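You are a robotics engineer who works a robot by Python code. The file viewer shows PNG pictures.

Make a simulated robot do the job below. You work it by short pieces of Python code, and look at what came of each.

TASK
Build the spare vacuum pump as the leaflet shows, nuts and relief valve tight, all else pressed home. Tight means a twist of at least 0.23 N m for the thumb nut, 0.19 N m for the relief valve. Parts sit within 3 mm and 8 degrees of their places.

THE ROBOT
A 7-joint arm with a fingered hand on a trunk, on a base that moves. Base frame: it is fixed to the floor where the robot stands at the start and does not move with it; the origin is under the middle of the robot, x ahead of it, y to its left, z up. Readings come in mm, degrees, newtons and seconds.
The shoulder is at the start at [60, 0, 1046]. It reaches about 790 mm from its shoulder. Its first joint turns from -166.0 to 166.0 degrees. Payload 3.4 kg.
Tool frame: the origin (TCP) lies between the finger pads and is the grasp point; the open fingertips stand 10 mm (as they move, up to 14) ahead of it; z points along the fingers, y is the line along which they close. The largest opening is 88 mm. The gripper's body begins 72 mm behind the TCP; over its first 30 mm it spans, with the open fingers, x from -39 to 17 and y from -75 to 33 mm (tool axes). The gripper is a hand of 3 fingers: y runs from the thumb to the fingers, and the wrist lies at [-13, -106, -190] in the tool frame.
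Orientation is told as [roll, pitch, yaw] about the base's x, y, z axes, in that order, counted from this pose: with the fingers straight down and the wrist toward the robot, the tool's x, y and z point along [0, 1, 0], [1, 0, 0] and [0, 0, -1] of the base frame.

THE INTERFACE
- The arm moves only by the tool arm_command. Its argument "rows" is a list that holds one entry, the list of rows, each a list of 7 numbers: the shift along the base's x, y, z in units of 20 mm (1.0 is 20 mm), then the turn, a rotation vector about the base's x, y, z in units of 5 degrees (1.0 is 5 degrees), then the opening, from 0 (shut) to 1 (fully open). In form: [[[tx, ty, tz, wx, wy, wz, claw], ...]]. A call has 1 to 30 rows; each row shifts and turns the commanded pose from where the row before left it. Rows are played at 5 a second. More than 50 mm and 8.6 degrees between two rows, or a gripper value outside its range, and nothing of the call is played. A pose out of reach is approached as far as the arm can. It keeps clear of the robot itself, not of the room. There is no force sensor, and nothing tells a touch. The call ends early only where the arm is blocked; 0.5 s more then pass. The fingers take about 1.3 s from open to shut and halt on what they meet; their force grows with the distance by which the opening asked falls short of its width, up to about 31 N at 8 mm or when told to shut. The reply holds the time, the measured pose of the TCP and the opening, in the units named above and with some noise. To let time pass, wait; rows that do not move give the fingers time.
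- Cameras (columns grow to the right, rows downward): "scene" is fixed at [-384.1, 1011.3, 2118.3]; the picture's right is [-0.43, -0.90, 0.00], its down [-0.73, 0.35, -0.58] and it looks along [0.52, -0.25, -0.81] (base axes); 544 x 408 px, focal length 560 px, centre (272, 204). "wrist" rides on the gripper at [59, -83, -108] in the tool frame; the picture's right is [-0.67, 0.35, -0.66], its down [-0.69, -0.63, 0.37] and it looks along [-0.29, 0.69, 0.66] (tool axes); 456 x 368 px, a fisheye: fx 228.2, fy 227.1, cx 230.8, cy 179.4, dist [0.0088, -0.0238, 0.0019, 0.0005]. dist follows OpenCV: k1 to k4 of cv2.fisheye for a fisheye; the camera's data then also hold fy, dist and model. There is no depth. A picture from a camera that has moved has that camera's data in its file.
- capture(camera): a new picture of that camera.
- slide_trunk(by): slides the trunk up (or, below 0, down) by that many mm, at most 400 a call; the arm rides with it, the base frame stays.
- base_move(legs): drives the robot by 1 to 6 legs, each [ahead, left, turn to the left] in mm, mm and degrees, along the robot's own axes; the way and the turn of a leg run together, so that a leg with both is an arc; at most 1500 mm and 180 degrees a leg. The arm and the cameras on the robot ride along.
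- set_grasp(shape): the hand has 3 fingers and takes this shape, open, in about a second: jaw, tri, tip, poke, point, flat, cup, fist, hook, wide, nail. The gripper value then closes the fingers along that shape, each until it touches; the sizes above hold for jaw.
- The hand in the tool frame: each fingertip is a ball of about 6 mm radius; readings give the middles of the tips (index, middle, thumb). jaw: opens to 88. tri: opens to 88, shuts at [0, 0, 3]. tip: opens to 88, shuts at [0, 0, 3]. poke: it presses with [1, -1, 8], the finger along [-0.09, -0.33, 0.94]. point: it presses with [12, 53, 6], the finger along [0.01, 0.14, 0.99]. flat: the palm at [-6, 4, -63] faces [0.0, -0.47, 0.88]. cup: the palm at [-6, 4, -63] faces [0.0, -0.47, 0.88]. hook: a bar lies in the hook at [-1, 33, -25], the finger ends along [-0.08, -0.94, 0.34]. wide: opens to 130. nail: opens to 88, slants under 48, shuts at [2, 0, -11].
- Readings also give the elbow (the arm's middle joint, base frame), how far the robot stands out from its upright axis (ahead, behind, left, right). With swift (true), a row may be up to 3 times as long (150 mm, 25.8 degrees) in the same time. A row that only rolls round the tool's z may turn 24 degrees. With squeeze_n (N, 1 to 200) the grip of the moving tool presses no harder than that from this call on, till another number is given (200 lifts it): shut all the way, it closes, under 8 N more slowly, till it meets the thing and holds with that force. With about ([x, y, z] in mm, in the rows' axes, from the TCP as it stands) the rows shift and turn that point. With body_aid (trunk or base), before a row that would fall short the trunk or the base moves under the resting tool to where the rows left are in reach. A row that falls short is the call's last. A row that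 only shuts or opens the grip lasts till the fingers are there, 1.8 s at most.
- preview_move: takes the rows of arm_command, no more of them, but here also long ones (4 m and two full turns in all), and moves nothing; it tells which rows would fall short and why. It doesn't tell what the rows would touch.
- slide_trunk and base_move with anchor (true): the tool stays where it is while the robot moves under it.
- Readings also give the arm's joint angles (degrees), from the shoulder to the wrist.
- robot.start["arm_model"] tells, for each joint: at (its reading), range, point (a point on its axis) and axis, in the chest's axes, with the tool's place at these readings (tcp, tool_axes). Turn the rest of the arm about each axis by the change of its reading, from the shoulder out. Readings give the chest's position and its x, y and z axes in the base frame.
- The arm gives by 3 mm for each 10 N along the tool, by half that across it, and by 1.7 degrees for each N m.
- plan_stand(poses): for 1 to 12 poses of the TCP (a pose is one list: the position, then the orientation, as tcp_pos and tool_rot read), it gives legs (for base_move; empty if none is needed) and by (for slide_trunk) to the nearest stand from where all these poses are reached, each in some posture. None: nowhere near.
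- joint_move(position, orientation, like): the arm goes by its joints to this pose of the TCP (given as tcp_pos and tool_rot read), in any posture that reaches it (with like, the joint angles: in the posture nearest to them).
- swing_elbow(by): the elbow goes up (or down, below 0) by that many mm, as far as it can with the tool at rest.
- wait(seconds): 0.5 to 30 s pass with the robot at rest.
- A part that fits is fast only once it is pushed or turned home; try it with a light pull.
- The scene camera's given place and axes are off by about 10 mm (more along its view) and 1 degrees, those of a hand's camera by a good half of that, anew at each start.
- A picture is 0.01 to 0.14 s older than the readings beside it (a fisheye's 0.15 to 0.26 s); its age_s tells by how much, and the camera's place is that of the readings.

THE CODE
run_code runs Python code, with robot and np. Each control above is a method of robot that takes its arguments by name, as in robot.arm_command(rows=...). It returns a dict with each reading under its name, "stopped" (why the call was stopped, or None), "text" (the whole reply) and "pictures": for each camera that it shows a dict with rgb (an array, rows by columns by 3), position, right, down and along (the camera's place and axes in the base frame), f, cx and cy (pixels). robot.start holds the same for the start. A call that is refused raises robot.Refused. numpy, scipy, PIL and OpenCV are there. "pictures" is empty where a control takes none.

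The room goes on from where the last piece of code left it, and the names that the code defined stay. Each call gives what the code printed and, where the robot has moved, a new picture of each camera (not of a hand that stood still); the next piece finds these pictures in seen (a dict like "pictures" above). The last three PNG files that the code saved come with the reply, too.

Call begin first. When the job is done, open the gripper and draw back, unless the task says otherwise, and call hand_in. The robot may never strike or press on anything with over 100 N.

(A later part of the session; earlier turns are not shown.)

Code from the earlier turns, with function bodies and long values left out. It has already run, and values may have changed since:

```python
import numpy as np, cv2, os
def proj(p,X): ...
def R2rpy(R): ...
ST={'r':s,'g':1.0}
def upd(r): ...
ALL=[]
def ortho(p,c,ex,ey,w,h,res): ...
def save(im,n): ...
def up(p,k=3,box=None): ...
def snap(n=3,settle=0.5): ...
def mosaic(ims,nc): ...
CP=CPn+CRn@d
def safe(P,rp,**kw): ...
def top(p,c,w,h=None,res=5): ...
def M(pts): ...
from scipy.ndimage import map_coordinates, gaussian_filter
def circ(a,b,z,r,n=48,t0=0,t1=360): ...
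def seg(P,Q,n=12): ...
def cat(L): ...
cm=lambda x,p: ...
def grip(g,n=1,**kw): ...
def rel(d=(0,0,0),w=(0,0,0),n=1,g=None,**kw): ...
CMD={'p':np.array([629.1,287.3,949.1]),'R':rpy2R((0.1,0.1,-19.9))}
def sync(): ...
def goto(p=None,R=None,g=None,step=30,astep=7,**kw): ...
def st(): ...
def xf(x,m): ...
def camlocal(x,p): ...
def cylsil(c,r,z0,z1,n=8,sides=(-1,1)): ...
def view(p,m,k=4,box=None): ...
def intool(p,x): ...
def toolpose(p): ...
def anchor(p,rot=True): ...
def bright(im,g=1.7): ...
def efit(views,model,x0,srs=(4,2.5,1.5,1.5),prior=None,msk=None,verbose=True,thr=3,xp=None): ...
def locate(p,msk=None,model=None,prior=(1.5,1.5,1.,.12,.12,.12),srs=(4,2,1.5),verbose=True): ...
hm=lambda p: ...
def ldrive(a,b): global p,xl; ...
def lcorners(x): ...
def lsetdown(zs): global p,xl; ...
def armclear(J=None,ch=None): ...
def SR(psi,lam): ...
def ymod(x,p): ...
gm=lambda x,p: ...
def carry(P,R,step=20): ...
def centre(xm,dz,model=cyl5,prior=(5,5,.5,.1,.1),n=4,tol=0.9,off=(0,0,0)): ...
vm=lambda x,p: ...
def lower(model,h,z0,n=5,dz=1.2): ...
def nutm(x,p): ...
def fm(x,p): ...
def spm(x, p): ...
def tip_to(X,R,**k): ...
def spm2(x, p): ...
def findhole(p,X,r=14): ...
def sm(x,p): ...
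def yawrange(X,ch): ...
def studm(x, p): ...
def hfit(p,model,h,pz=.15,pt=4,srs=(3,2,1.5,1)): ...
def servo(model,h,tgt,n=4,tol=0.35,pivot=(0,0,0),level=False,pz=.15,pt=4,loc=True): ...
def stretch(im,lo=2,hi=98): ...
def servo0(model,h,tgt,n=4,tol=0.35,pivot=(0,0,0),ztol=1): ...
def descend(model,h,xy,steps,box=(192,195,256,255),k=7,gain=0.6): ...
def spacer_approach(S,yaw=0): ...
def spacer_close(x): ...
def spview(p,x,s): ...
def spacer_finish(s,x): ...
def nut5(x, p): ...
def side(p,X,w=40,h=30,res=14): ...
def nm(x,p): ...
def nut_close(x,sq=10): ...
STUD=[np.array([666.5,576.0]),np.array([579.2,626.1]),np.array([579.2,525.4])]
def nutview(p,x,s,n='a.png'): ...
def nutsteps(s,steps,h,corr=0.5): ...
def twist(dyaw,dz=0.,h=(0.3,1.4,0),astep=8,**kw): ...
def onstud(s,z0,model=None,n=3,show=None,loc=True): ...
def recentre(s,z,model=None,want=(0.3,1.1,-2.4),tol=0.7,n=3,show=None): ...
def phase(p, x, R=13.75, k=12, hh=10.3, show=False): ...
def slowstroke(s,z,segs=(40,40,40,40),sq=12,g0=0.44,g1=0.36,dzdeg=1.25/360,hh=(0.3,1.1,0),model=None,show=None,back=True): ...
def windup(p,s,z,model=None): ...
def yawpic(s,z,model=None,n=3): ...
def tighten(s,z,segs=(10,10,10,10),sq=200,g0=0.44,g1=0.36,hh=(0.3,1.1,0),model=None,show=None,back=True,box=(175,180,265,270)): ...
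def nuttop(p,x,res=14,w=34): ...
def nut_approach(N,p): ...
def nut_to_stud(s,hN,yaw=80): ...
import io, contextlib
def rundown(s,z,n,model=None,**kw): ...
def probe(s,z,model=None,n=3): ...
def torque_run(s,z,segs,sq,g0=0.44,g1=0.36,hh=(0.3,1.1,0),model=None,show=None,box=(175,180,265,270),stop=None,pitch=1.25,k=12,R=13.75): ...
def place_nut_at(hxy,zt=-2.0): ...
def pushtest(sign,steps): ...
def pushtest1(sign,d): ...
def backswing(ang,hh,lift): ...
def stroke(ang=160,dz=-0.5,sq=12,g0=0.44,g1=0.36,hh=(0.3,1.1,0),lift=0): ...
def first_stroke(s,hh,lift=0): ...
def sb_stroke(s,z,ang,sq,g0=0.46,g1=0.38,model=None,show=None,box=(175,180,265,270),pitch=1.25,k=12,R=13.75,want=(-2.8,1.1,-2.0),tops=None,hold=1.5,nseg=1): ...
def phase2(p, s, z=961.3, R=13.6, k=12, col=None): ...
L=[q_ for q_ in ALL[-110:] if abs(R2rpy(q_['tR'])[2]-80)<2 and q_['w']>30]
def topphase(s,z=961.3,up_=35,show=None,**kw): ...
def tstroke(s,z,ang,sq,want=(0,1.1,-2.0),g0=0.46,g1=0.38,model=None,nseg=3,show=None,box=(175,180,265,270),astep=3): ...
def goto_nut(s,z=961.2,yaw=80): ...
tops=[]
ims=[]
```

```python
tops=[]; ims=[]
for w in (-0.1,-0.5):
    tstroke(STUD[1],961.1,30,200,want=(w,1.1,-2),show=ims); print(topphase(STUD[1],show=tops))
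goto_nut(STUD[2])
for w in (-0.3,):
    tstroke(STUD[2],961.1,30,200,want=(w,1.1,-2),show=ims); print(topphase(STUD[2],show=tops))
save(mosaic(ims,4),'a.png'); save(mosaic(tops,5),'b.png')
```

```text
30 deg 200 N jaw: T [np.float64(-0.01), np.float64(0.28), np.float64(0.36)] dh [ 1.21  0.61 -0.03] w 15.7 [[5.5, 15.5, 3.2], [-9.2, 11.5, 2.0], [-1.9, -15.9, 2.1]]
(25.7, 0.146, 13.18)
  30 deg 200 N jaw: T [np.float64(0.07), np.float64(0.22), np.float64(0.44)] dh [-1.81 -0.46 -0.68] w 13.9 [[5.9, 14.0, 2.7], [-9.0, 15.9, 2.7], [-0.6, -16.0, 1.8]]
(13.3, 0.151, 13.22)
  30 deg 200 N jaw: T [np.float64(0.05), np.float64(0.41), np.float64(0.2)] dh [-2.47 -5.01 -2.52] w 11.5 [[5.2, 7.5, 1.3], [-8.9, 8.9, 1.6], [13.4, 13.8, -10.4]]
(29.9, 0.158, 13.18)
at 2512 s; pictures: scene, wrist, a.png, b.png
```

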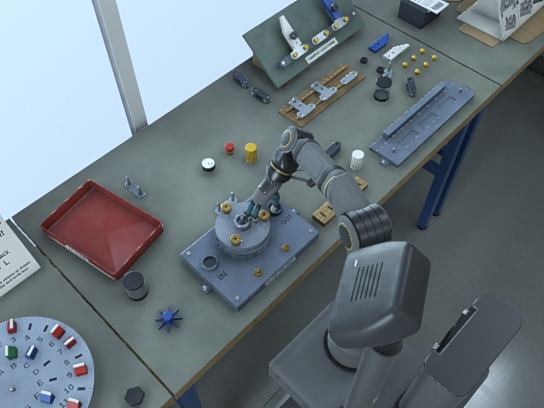

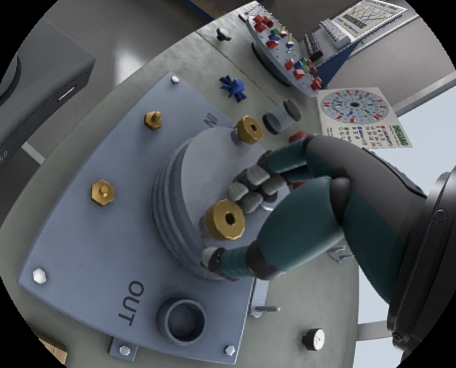

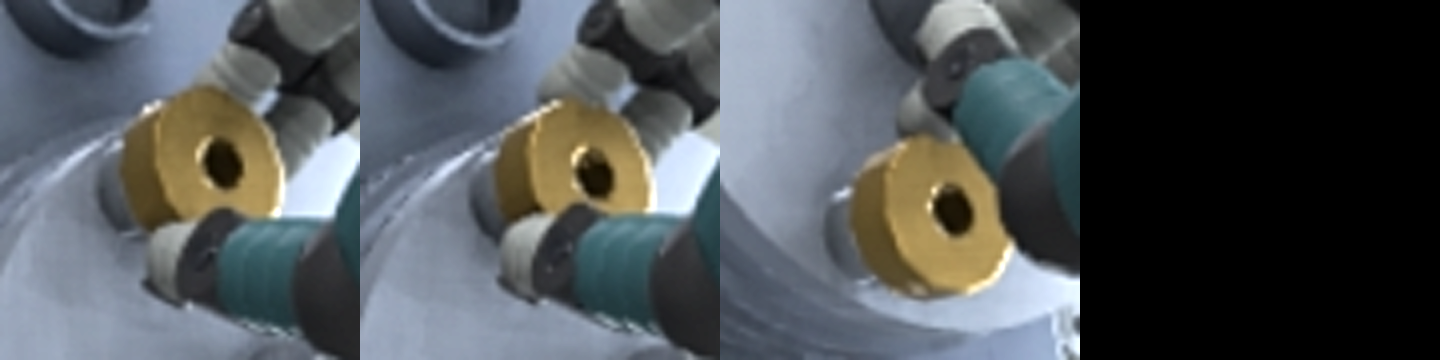

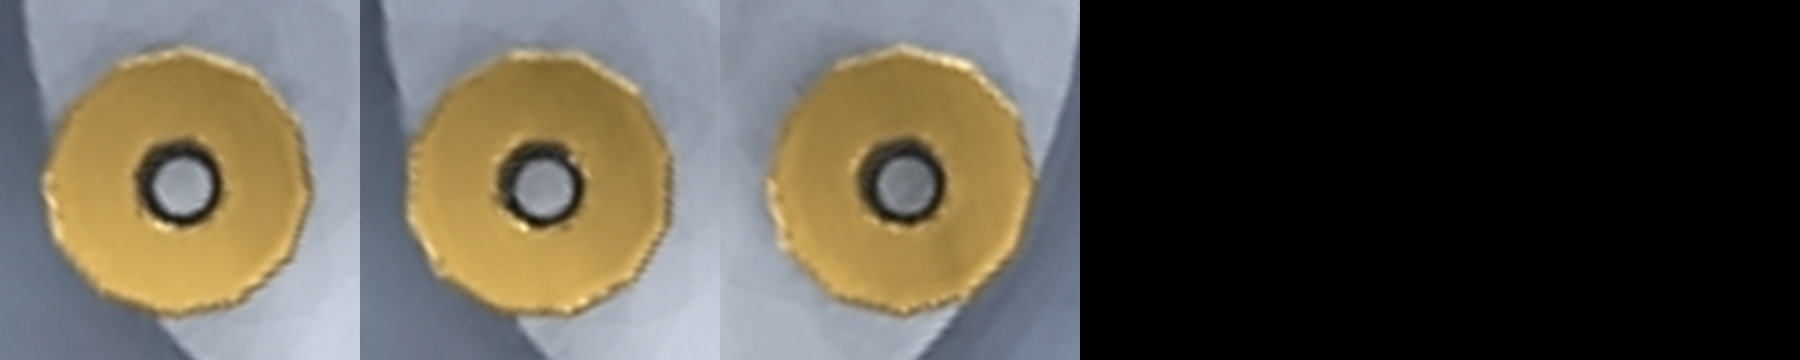

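```python
rel((0,0,55),n=3); sync(); goto((600,600,1030),(0,0,40))
import os; print(sorted(os.listdir('.')))
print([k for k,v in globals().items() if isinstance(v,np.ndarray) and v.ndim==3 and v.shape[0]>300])
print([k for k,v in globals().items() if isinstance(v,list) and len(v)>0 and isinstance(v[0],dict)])
for q_ in ALL[:30]: print(q_['id'],q_['tp'].round(),R2rpy(q_['tR']).round())
```

```text
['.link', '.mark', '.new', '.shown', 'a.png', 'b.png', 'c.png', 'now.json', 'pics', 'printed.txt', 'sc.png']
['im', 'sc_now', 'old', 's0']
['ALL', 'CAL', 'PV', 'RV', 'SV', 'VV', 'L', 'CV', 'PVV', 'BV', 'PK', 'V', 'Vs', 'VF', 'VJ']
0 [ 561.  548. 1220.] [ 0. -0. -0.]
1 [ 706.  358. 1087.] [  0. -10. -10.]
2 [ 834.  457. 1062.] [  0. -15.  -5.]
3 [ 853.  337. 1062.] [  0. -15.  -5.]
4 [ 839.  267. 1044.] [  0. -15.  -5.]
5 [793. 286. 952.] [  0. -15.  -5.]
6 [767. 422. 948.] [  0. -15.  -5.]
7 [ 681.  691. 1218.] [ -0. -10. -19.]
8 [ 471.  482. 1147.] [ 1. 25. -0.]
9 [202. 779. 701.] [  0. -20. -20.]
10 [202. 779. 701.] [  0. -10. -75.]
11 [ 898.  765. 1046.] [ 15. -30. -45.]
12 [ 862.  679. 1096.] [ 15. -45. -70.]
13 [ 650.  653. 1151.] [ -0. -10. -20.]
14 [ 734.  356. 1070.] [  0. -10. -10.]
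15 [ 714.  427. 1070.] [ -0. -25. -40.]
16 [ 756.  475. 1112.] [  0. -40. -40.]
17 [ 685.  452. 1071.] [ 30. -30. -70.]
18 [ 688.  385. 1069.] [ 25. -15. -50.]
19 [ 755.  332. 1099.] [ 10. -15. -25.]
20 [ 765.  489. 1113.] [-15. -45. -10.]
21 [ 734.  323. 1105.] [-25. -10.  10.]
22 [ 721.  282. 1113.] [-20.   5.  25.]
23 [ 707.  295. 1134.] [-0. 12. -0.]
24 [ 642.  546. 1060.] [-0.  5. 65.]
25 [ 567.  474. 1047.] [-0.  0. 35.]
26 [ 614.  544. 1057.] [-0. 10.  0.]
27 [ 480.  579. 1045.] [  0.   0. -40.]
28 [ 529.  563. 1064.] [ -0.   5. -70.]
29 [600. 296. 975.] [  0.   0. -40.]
at 2514 s; pictures: scene, wrist
```

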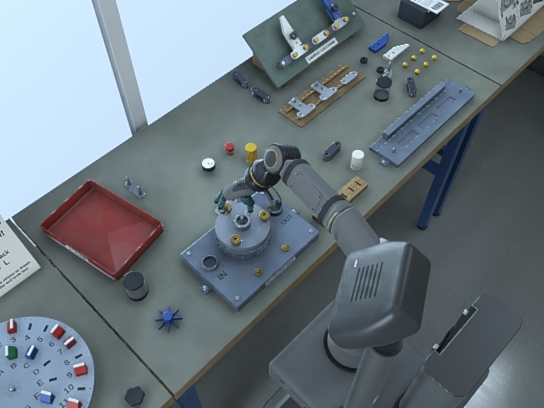

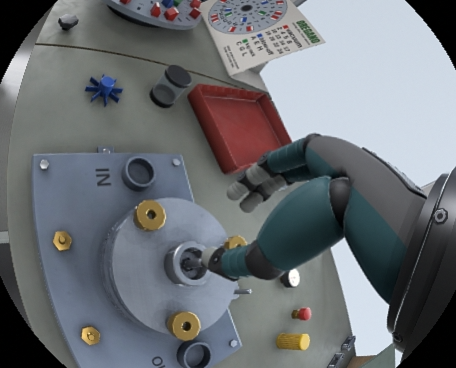

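```python
BL=np.array([769,601,853.]); BR=np.array([851,190,853.]); ex=(BR-BL)/np.linalg.norm(BR-BL); back=np.cross([0,0,1],ex); upv=back*np.sin(np.radians(32))+np.array([0,0,1])*np.cos(np.radians(32))
c=(BL+BR)/2+upv*148
save(ortho(ALL[2],c,ex,-upv,440,320,4),'a.png'); save(ortho(ALL[4],c,ex,-upv,440,320,4),'b.png'); save(ortho(ALL[5],c,ex,-upv,440,320,4),'c.png')
```

```text
at 2514 s; pictures: a.png, b.png, c.png
```

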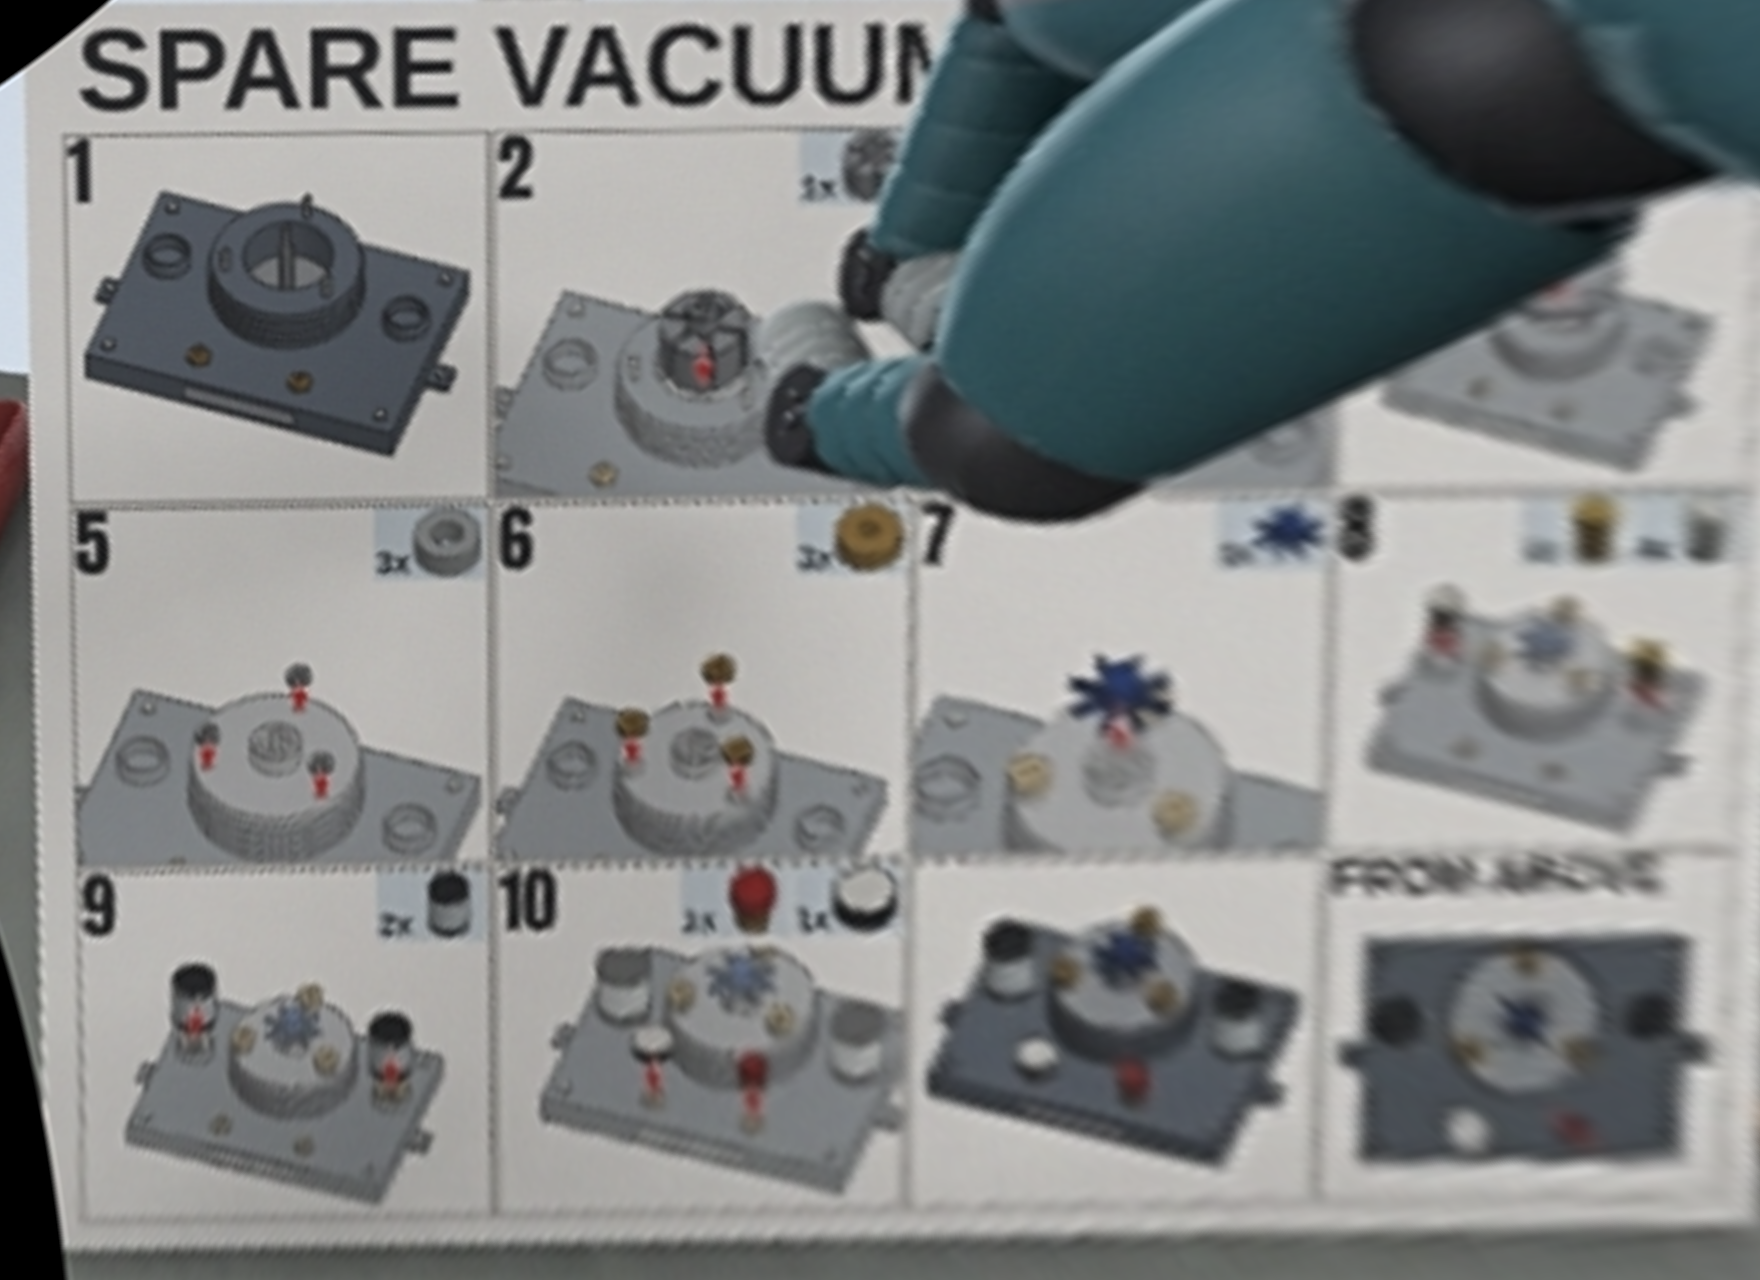

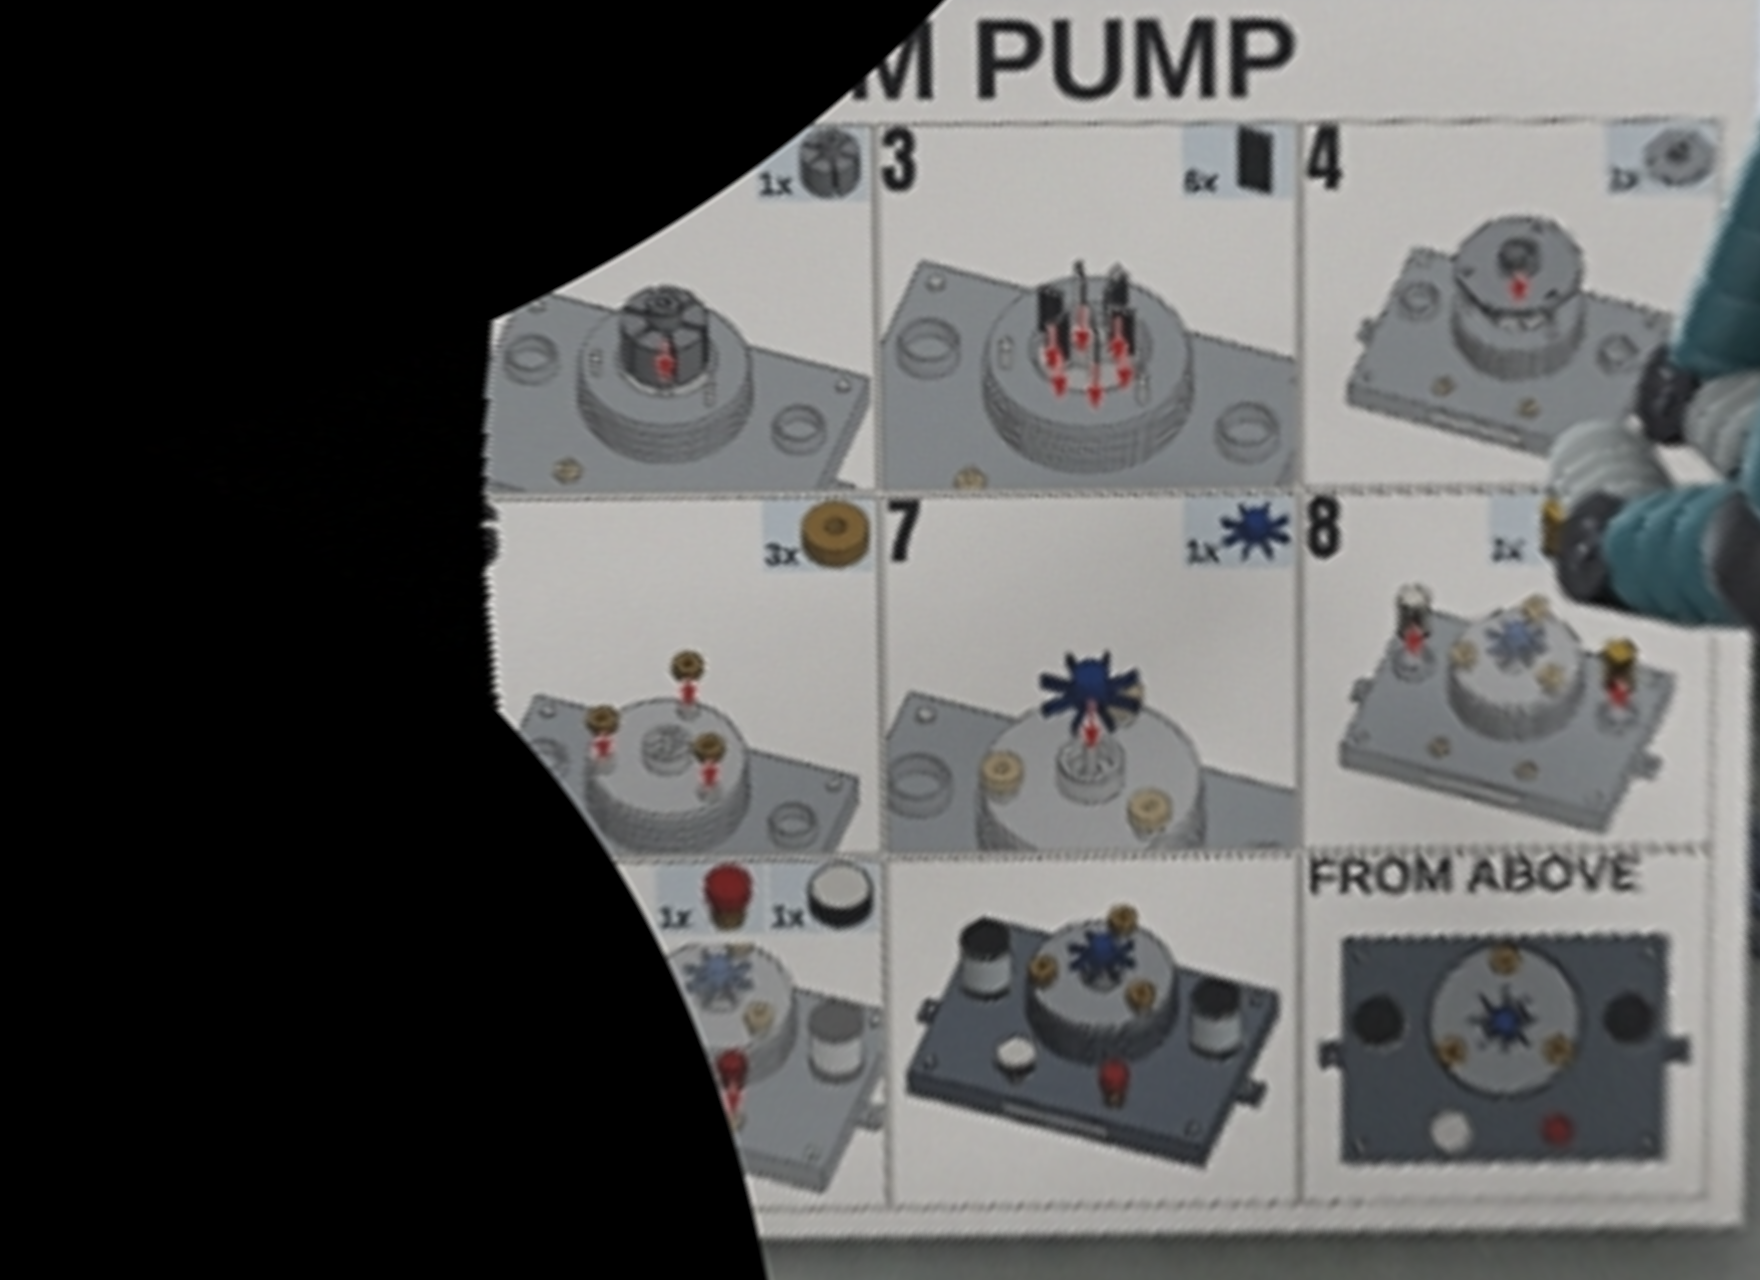

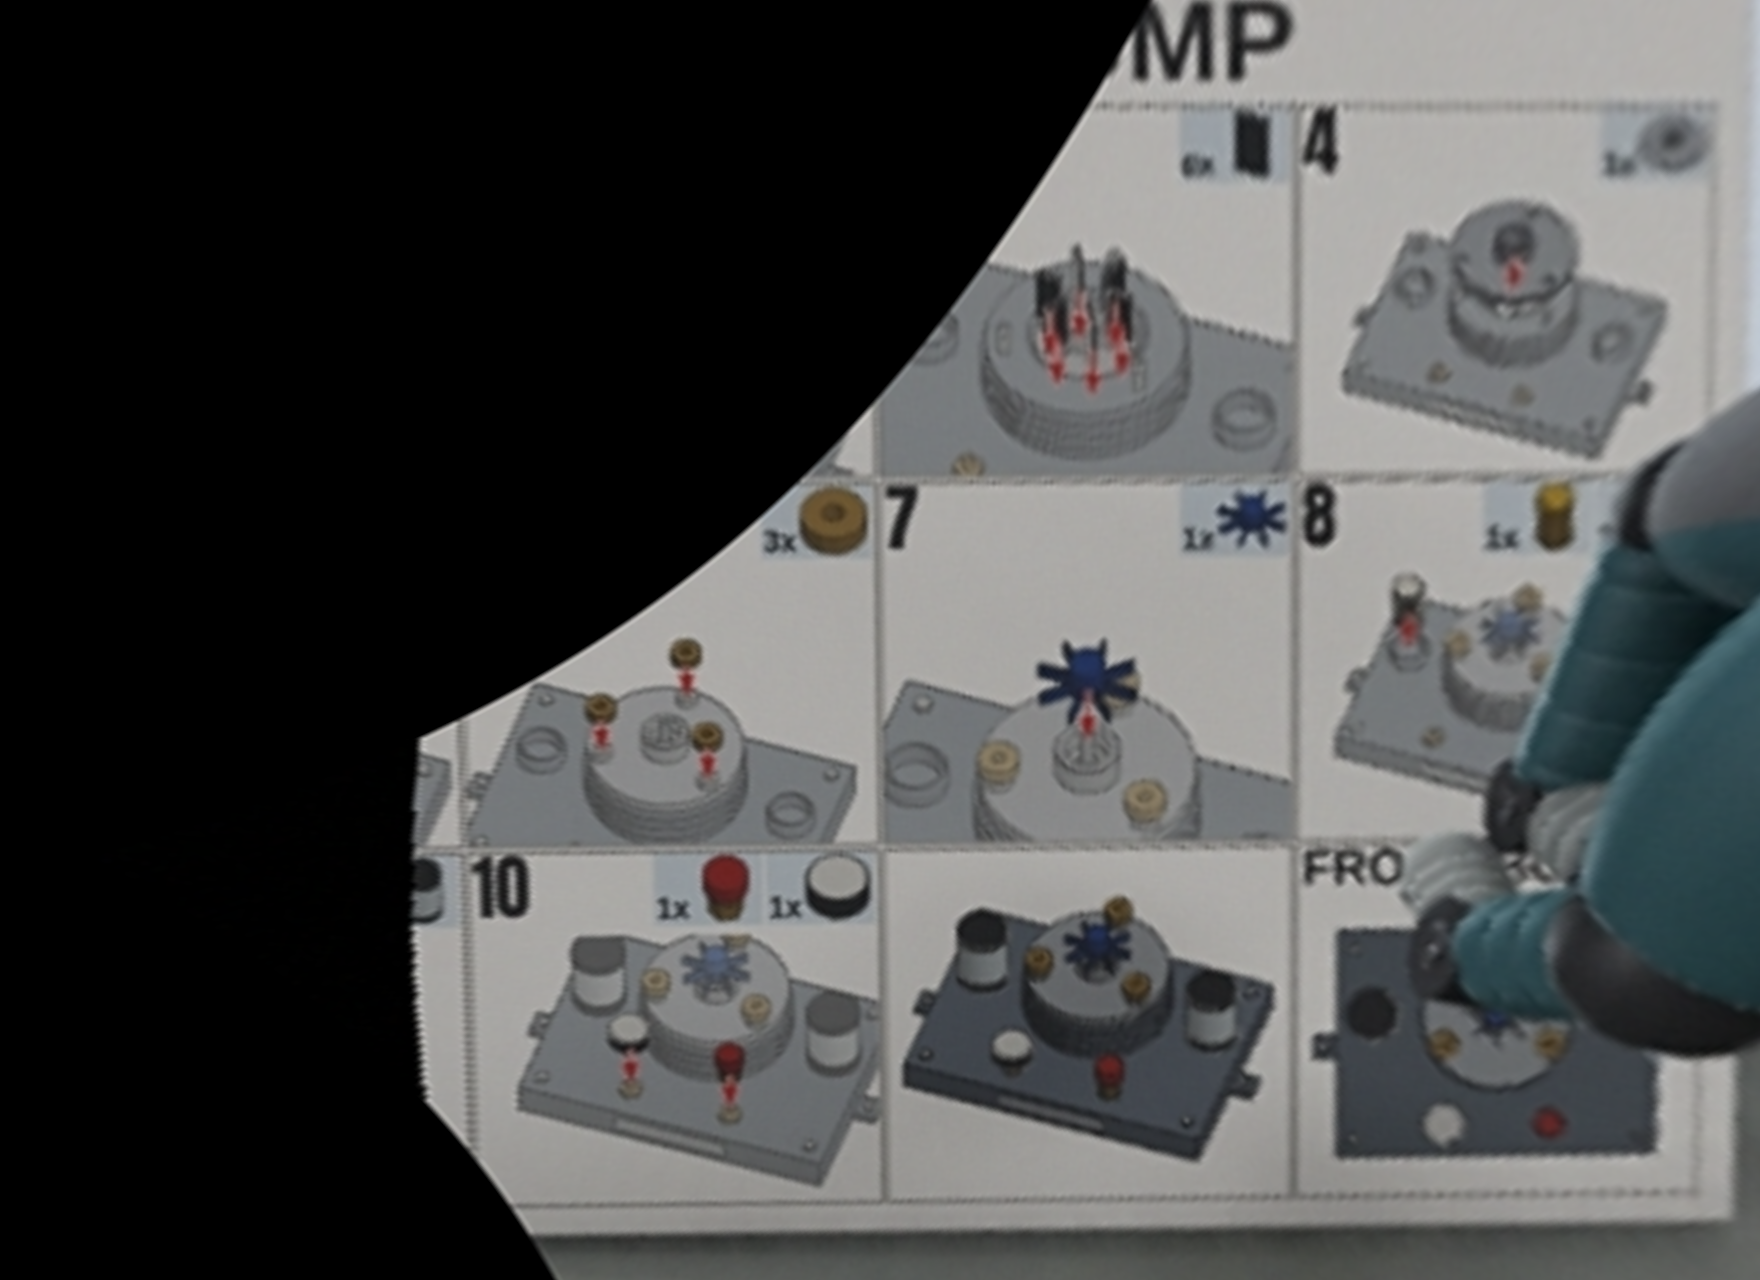

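```python
upd(robot.set_grasp(shape='tri')); grip(0.45,1,squeeze_n=200)
V=[]
for P,rp in [((600,800,1000),(0,0,40)),((610,830,965),(0,0,0)),((590,880,950),(0,0,75)),((578,853,915),(0,0,40))]:
    if safe(P,rp,step=25): V.append(snap(4))
st()
A=(V,(580,857,868),100,100,8,2)
save(mosaic([bright(top(p,*A[1:5]),1.4) for p in V],2),'a.png')
VF2=list(V)
```

```text
t 2529.3 pos [577.63 852.5  916.4 ] err [-0.37 -0.5   1.4 ] rpy [ 0.  -0.2 40. ] w 39.4 tri J [32.6, 11.9, 75.1, 112.8, -21.7, 28.0, 13.8] tips [[7.2, 25.6, 3.3], [-6.9, 25.4, 3.1], [0.5, -25.7, 2.6]]
at 2529 s; pictures: scene, wrist, a.png
```

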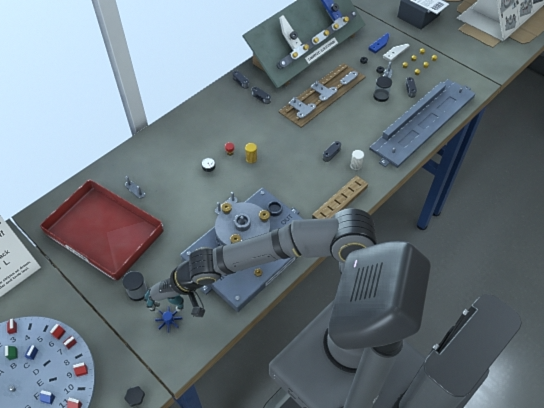

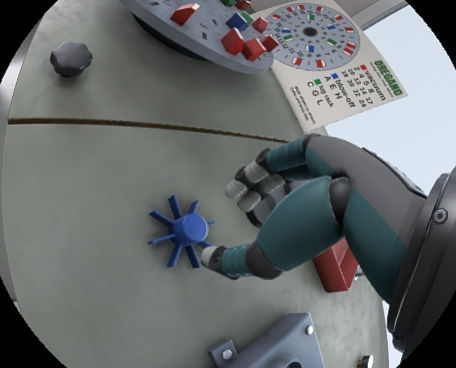

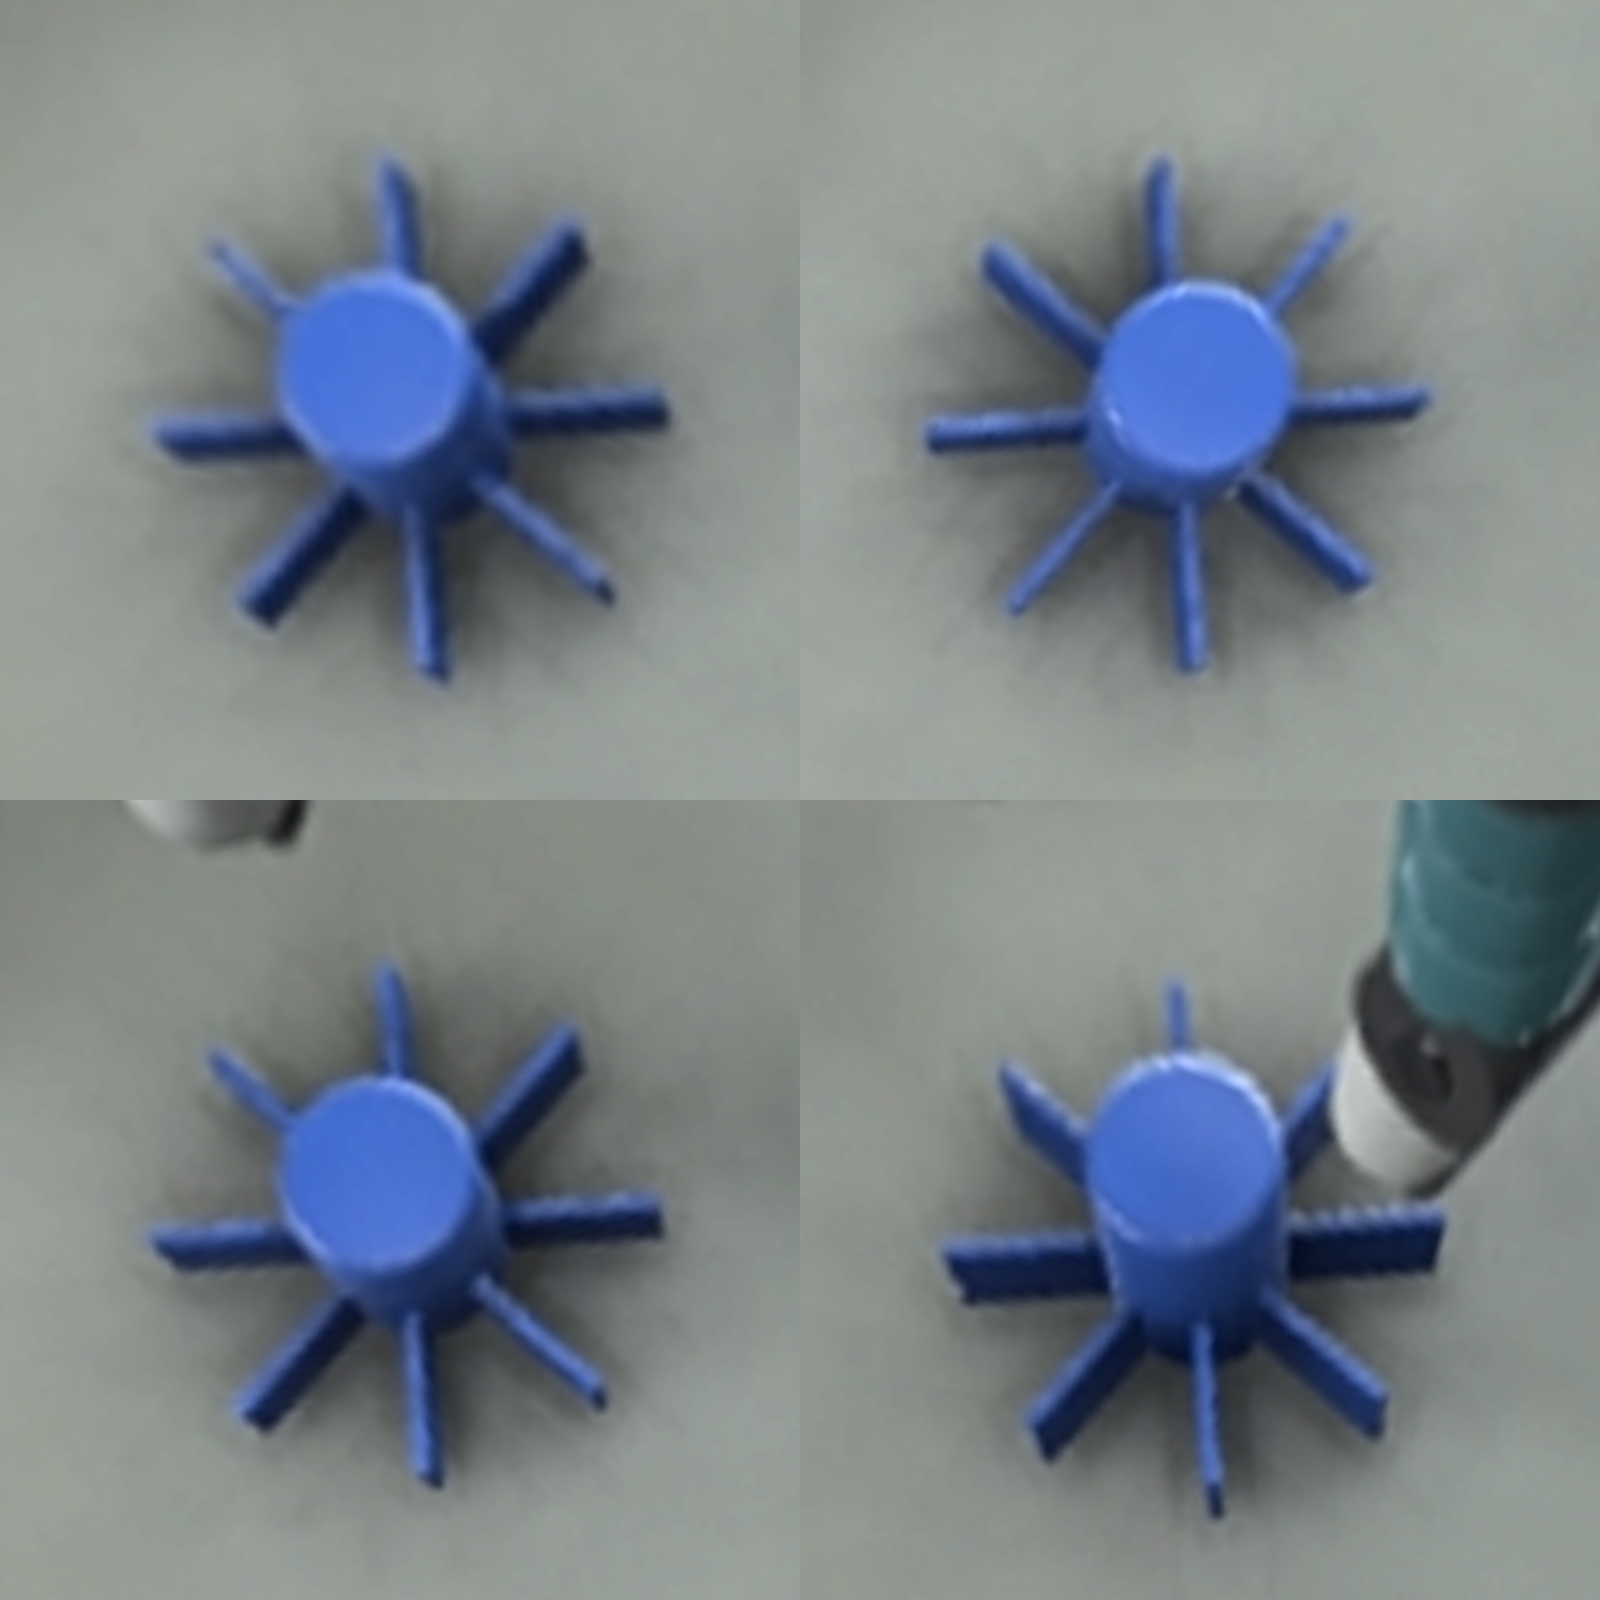

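```python
f0=M([(374,368),(1200,378),(378,1173),(1184,1149)]); print(f0)
b1=M([(153,428),(929,430),(153,1240),(944,1248)]); b2=M([(660,394),(1430,396),(657,1198),(1443,1212)]); b3=M([(1178,985),(388,158),(1162,160),(387,962)]); print(b1,b2,b3,sep='\n')
FA=efit(V,cm,[*f0[0],11.7],msk=hm,srs=(2,1.5,1))
def fanm(x,p,blades=True): # origin: hub top centre; x[5] blade angle
    c=camlocal(x,p); L=[circ(0,0,0,FR,36),cylsil(c,FR,-11,-1,5)]
    if blades:
        for k in range(8):
            t=np.radians(45*k); u=np.array([np.cos(t),np.sin(t),0]); n=np.array([-u[1],u[0],0]); sg=np.sign(n@c)
            if abs(n@c)<8: continue
            r0=15 if u@c>-20 else 24
            L.append(seg(u*r0-sg*n*BT+[0,0,BZ],u*(BR_-1.5)-sg*n*BT+[0,0,BZ],6))
            L.append(seg(u*max(r0,18)+sg*n*BT+[0,0,BZ-BH],u*(BR_-1.5)+sg*n*BT+[0,0,BZ-BH],5))
    return xf(x,cat(L))
FR=FA[3]; BT=1.0; BZ=(b1[0][2]+b2[0][2])/2-FA[2]; BH=9; BR_=np.linalg.norm(b1[0][:2]-b2[0][:2])/2; print(FR,BZ,BR_)
d=b1[0]-b2[0]; ang=np.degrees(np.arctan2(d[1],d[0]))-90; print(ang)
def fanfree(x,p):
    global BZ,BH,BT
    BZ,BH,BT=x[6:9]; return fanm(x[:6],p)
xx=efit(V,fanfree,[*FA[:3],0,0,ang,BZ,9,1],prior=[3,3,3,.1,.1,5,3,3,.5],msk=hm,srs=(3,2,1.5,1)); BZ,BH,BT=xx[6:9]; FX=xx[:6]
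ims=[]
for p in V:
    u,v=proj(p,FX[:3]-[0,0,12]).astype(int); ims.append(bright(view(p,fanm(FX,p),9,(u-45,v-45,u+45,v+45)),1.5))
save(mosaic(ims,2),'a.png')
```

```text
(array([580.79, 858.09, 875.4 ]), array([0.38, 0.17, 0.4 , 0.23]))
(array([578.09, 890.71, 861.08]), array([0.69, 0.22, 0.7 , 0.28]))
(array([583.04, 825.56, 860.53]), array([0.32, 0.65, 0.3 , 0.35]))
(array([613.63, 860.5 , 860.14]), array([0.11, 0.32, 0.42, 0.23]))
  fit [580.85 858.44 875.09  11.77] n 192 med 0.23
11.768971534541246 -14.286934815556265 32.668449442910955
4.343584969449566
  fit [580.59 858.36 875.46  -0.02   0.1    4.08 -14.45  15.12  -1.09] n 512 med 0.26
at 2529 s; pictures: a.png
```

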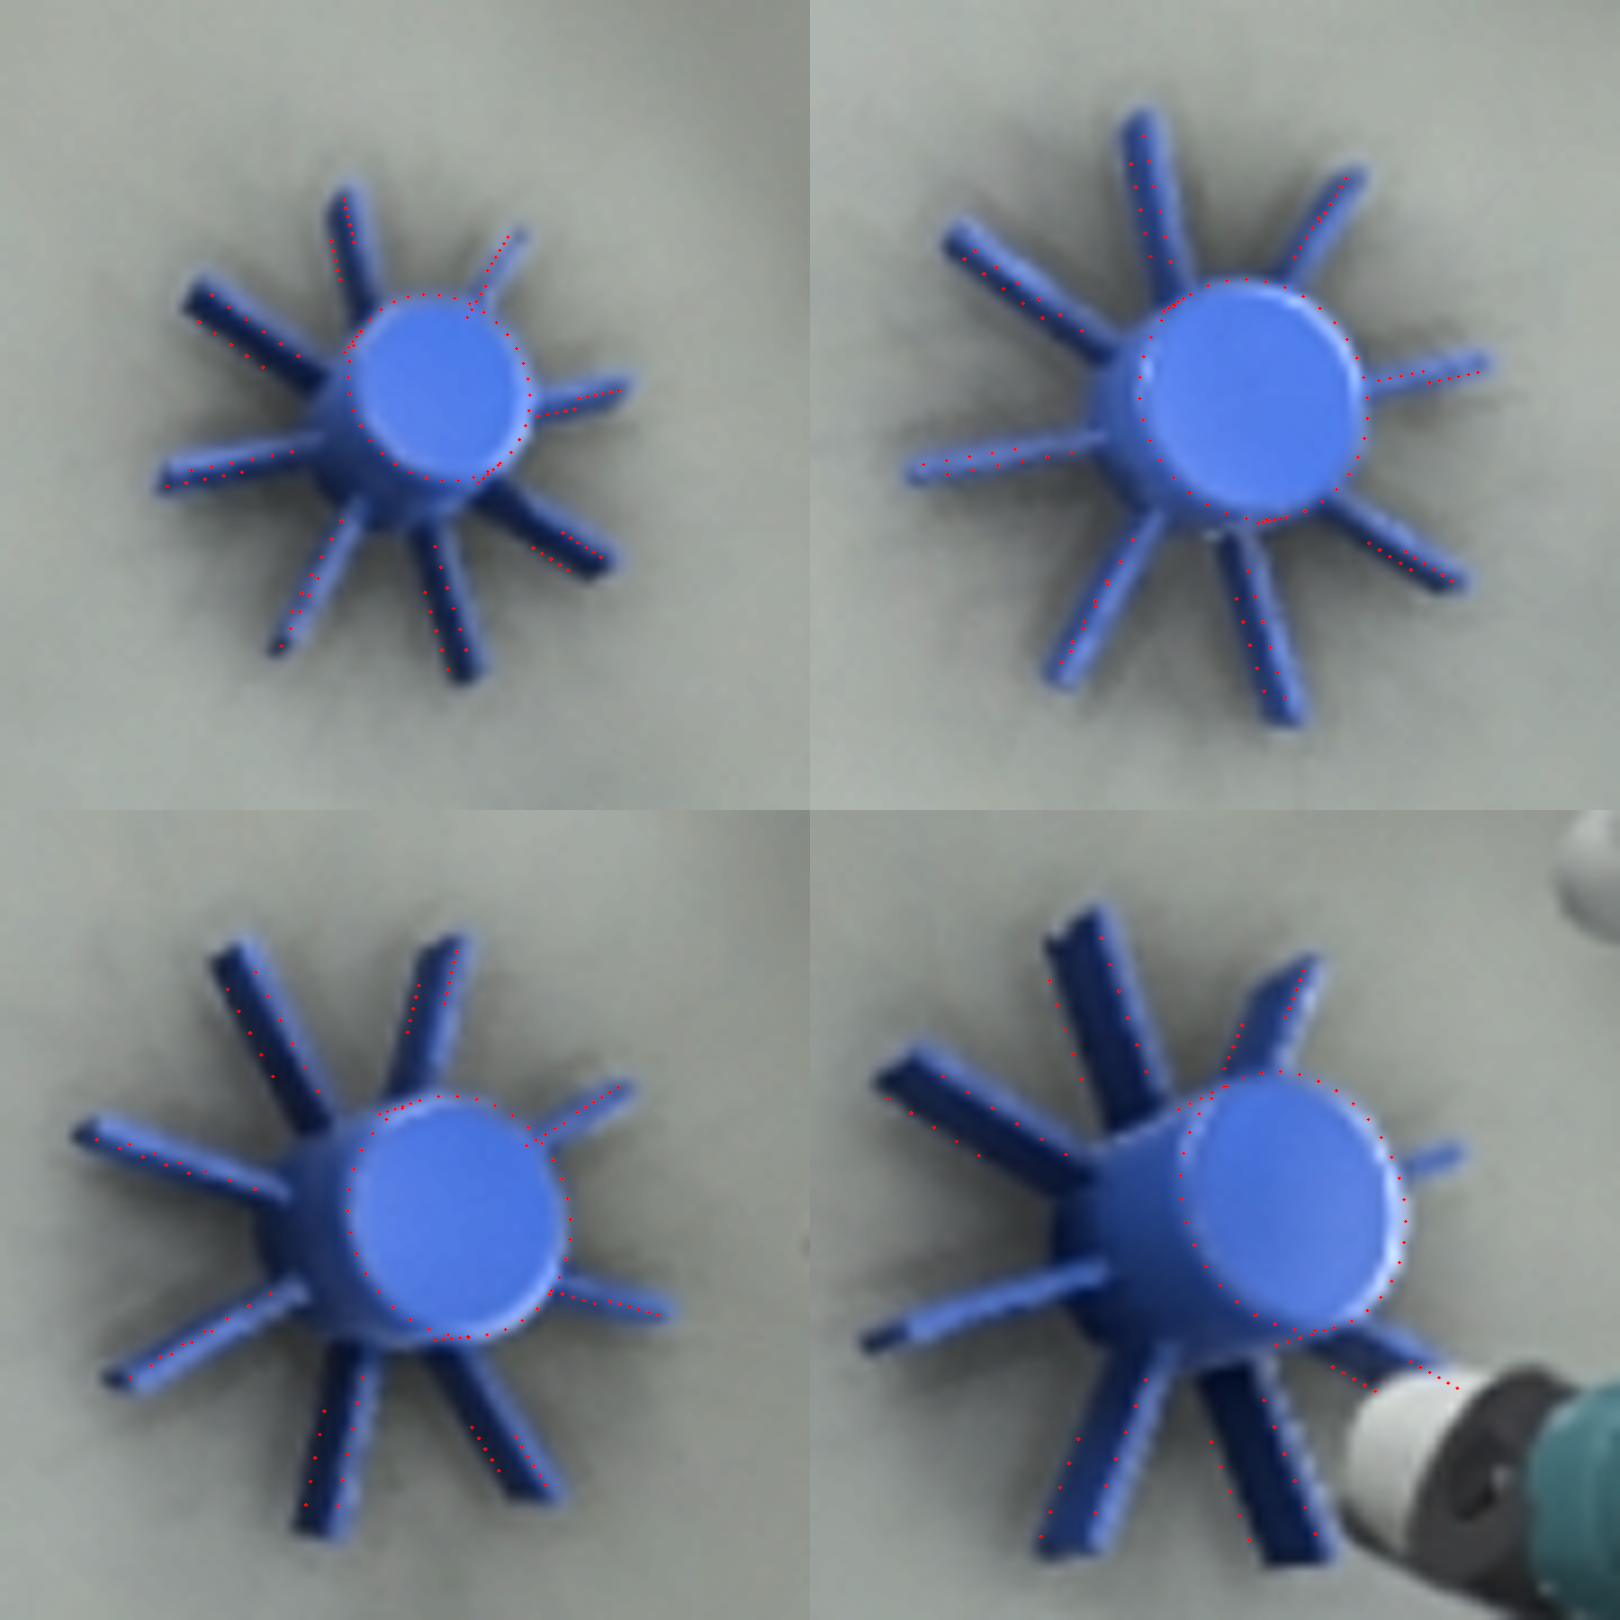

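```python
BT=1.2; BZ=-14.6; BH=8.8
xx=efit(V,fanfree,[*FA[:3],0,0,ang,BZ,BH,BT],prior=[3,3,3,.1,.1,5,.5,.5,.15],msk=hm,srs=(2,1.5,1)); BZ,BH,BT=xx[6:9]; FX=xx[:6]
p=V[-1]; anchor(p,False)
prf=(5,5,.2,.2,.2,3)
x=efit([p],fanm,FX,prior=prf,msk=hm,srs=(2,1.5,1))
goto((x[0],x[1],886),step=10)
p,x=centre(x,-6.0,model=fanm,prior=prf,tol=0.7,off=(0,-0.6,0))
save(bright(view(p,fanm(x,p),7,(150,165,290,295)),1.5),'a.png'); st()
```

```text
fit [580.87 858.36 874.83  -0.04   0.04   4.13 -17.36   8.68   0.46] n 515 med 0.3
  fit [581.   858.52 874.93  -0.11  -0.03   3.94] n 112 med 0.18
  part [581.77 858.35 874.98] d [  0.63   0.06 -12.87] tips [[7.2, 25.6, 3.3], [0.5, -25.7, 2.6]]
  part [580.69 858.6  874.95] d [ 0.35 -0.33 -1.26] tips [[7.2, 25.6, 3.3], [0.5, -25.7, 2.6]]
  part [581.31 857.68 875.06] d [ 0.49 -0.22 -1.24] tips [[7.2, 25.6, 3.3], [0.5, -25.7, 2.6]]
  part [581.68 857.64 874.99] d [-0.01 -0.15 -0.82] tips [[7.2, 25.6, 3.3], [0.5, -25.7, 2.6]]
t 2534.3 pos [580.96 857.12 872.9 ] err [-1.29 -1.05  1.64] rpy [ 0.  -0.2 40. ] w 39.4 tri J [16.8, 16.5, 59.8, 115.2, -34.2, 21.7, 24.8] tips [[7.2, 25.6, 3.3], [-6.9, 25.4, 3.1], [0.5, -25.7, 2.6]]
at 2534 s; pictures: scene, wrist, a.png
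```

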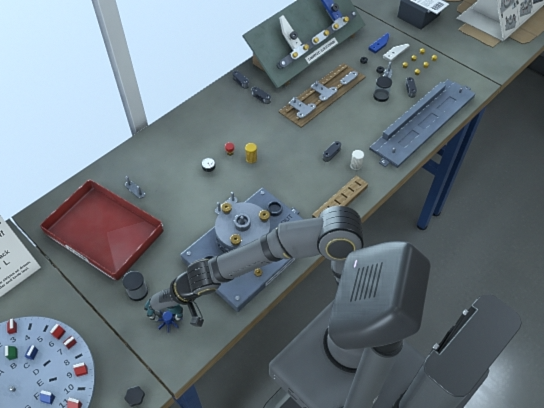

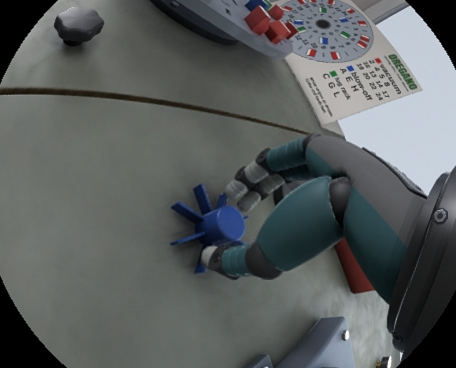

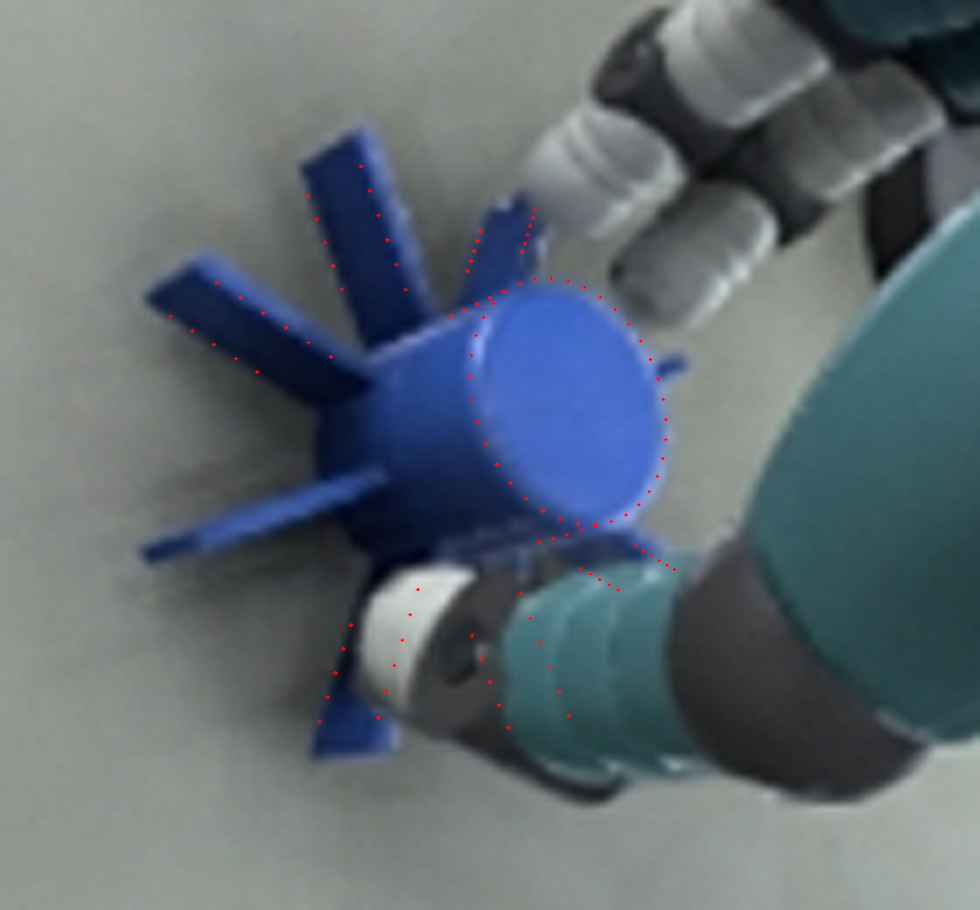

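```python
BZ=-14.5; BT=1.2
st()
grip(0.32,2); grip(0,1,squeeze_n=10); grip(0,3); st()
p=snap(3)
x=efit([p],fanm,x,prior=[5,5,.5,3,3,5],msk=hm); print(intool(p,x)[0])
save(bright(view(p,fanm(x,p),4,(130,130,330,300)),1.2),'a.png')
```

```text
t 2534.3 pos [580.96 857.12 872.9 ] err [-1.29 -1.05  1.64] rpy [ 0.  -0.2 40. ] w 39.4 tri J [16.8, 16.5, 59.8, 115.2, -34.2, 21.7, 24.8] tips [[7.2, 25.6, 3.3], [-6.9, 25.4, 3.1], [0.5, -25.7, 2.6]]
t 2537.3 pos [580.96 857.12 872.8 ] err [-1.29 -1.05  1.54] rpy [ 0.  -0.2 40. ] w 16.9 tri J [16.8, 16.5, 59.8, 115.2, -34.2, 21.7, 24.8] tips [[6.9, 13.7, 3.3], [-7.4, 14.1, 2.9], [0.1, -16.6, 3.3]]
Traceback (most recent call last):
  File "code214", line 6, in <module>
    x=efit([p],fanm,x,prior=[5,5,.5,3,3,5],msk=hm); print(intool(p,x)[0])
  File "code65", line 11, in efit
    r=least_squares(f,x); x=r.x
  File "code65", line 8, in f
    r=[rob((((proj(p,model(x,p)[0])-e[0])*e[1]).sum(1)*np.sqrt(np.minimum(e[3],20)/20))[e[2]],c) for p,e in zip(views,E)]
              ~~~~~~~~~~~~~~~~~~~~~^~~~~
ValueError: operands could not be broadcast together with shapes (134,2) (112,2)
at 2538 s; pictures: scene, wrist
```

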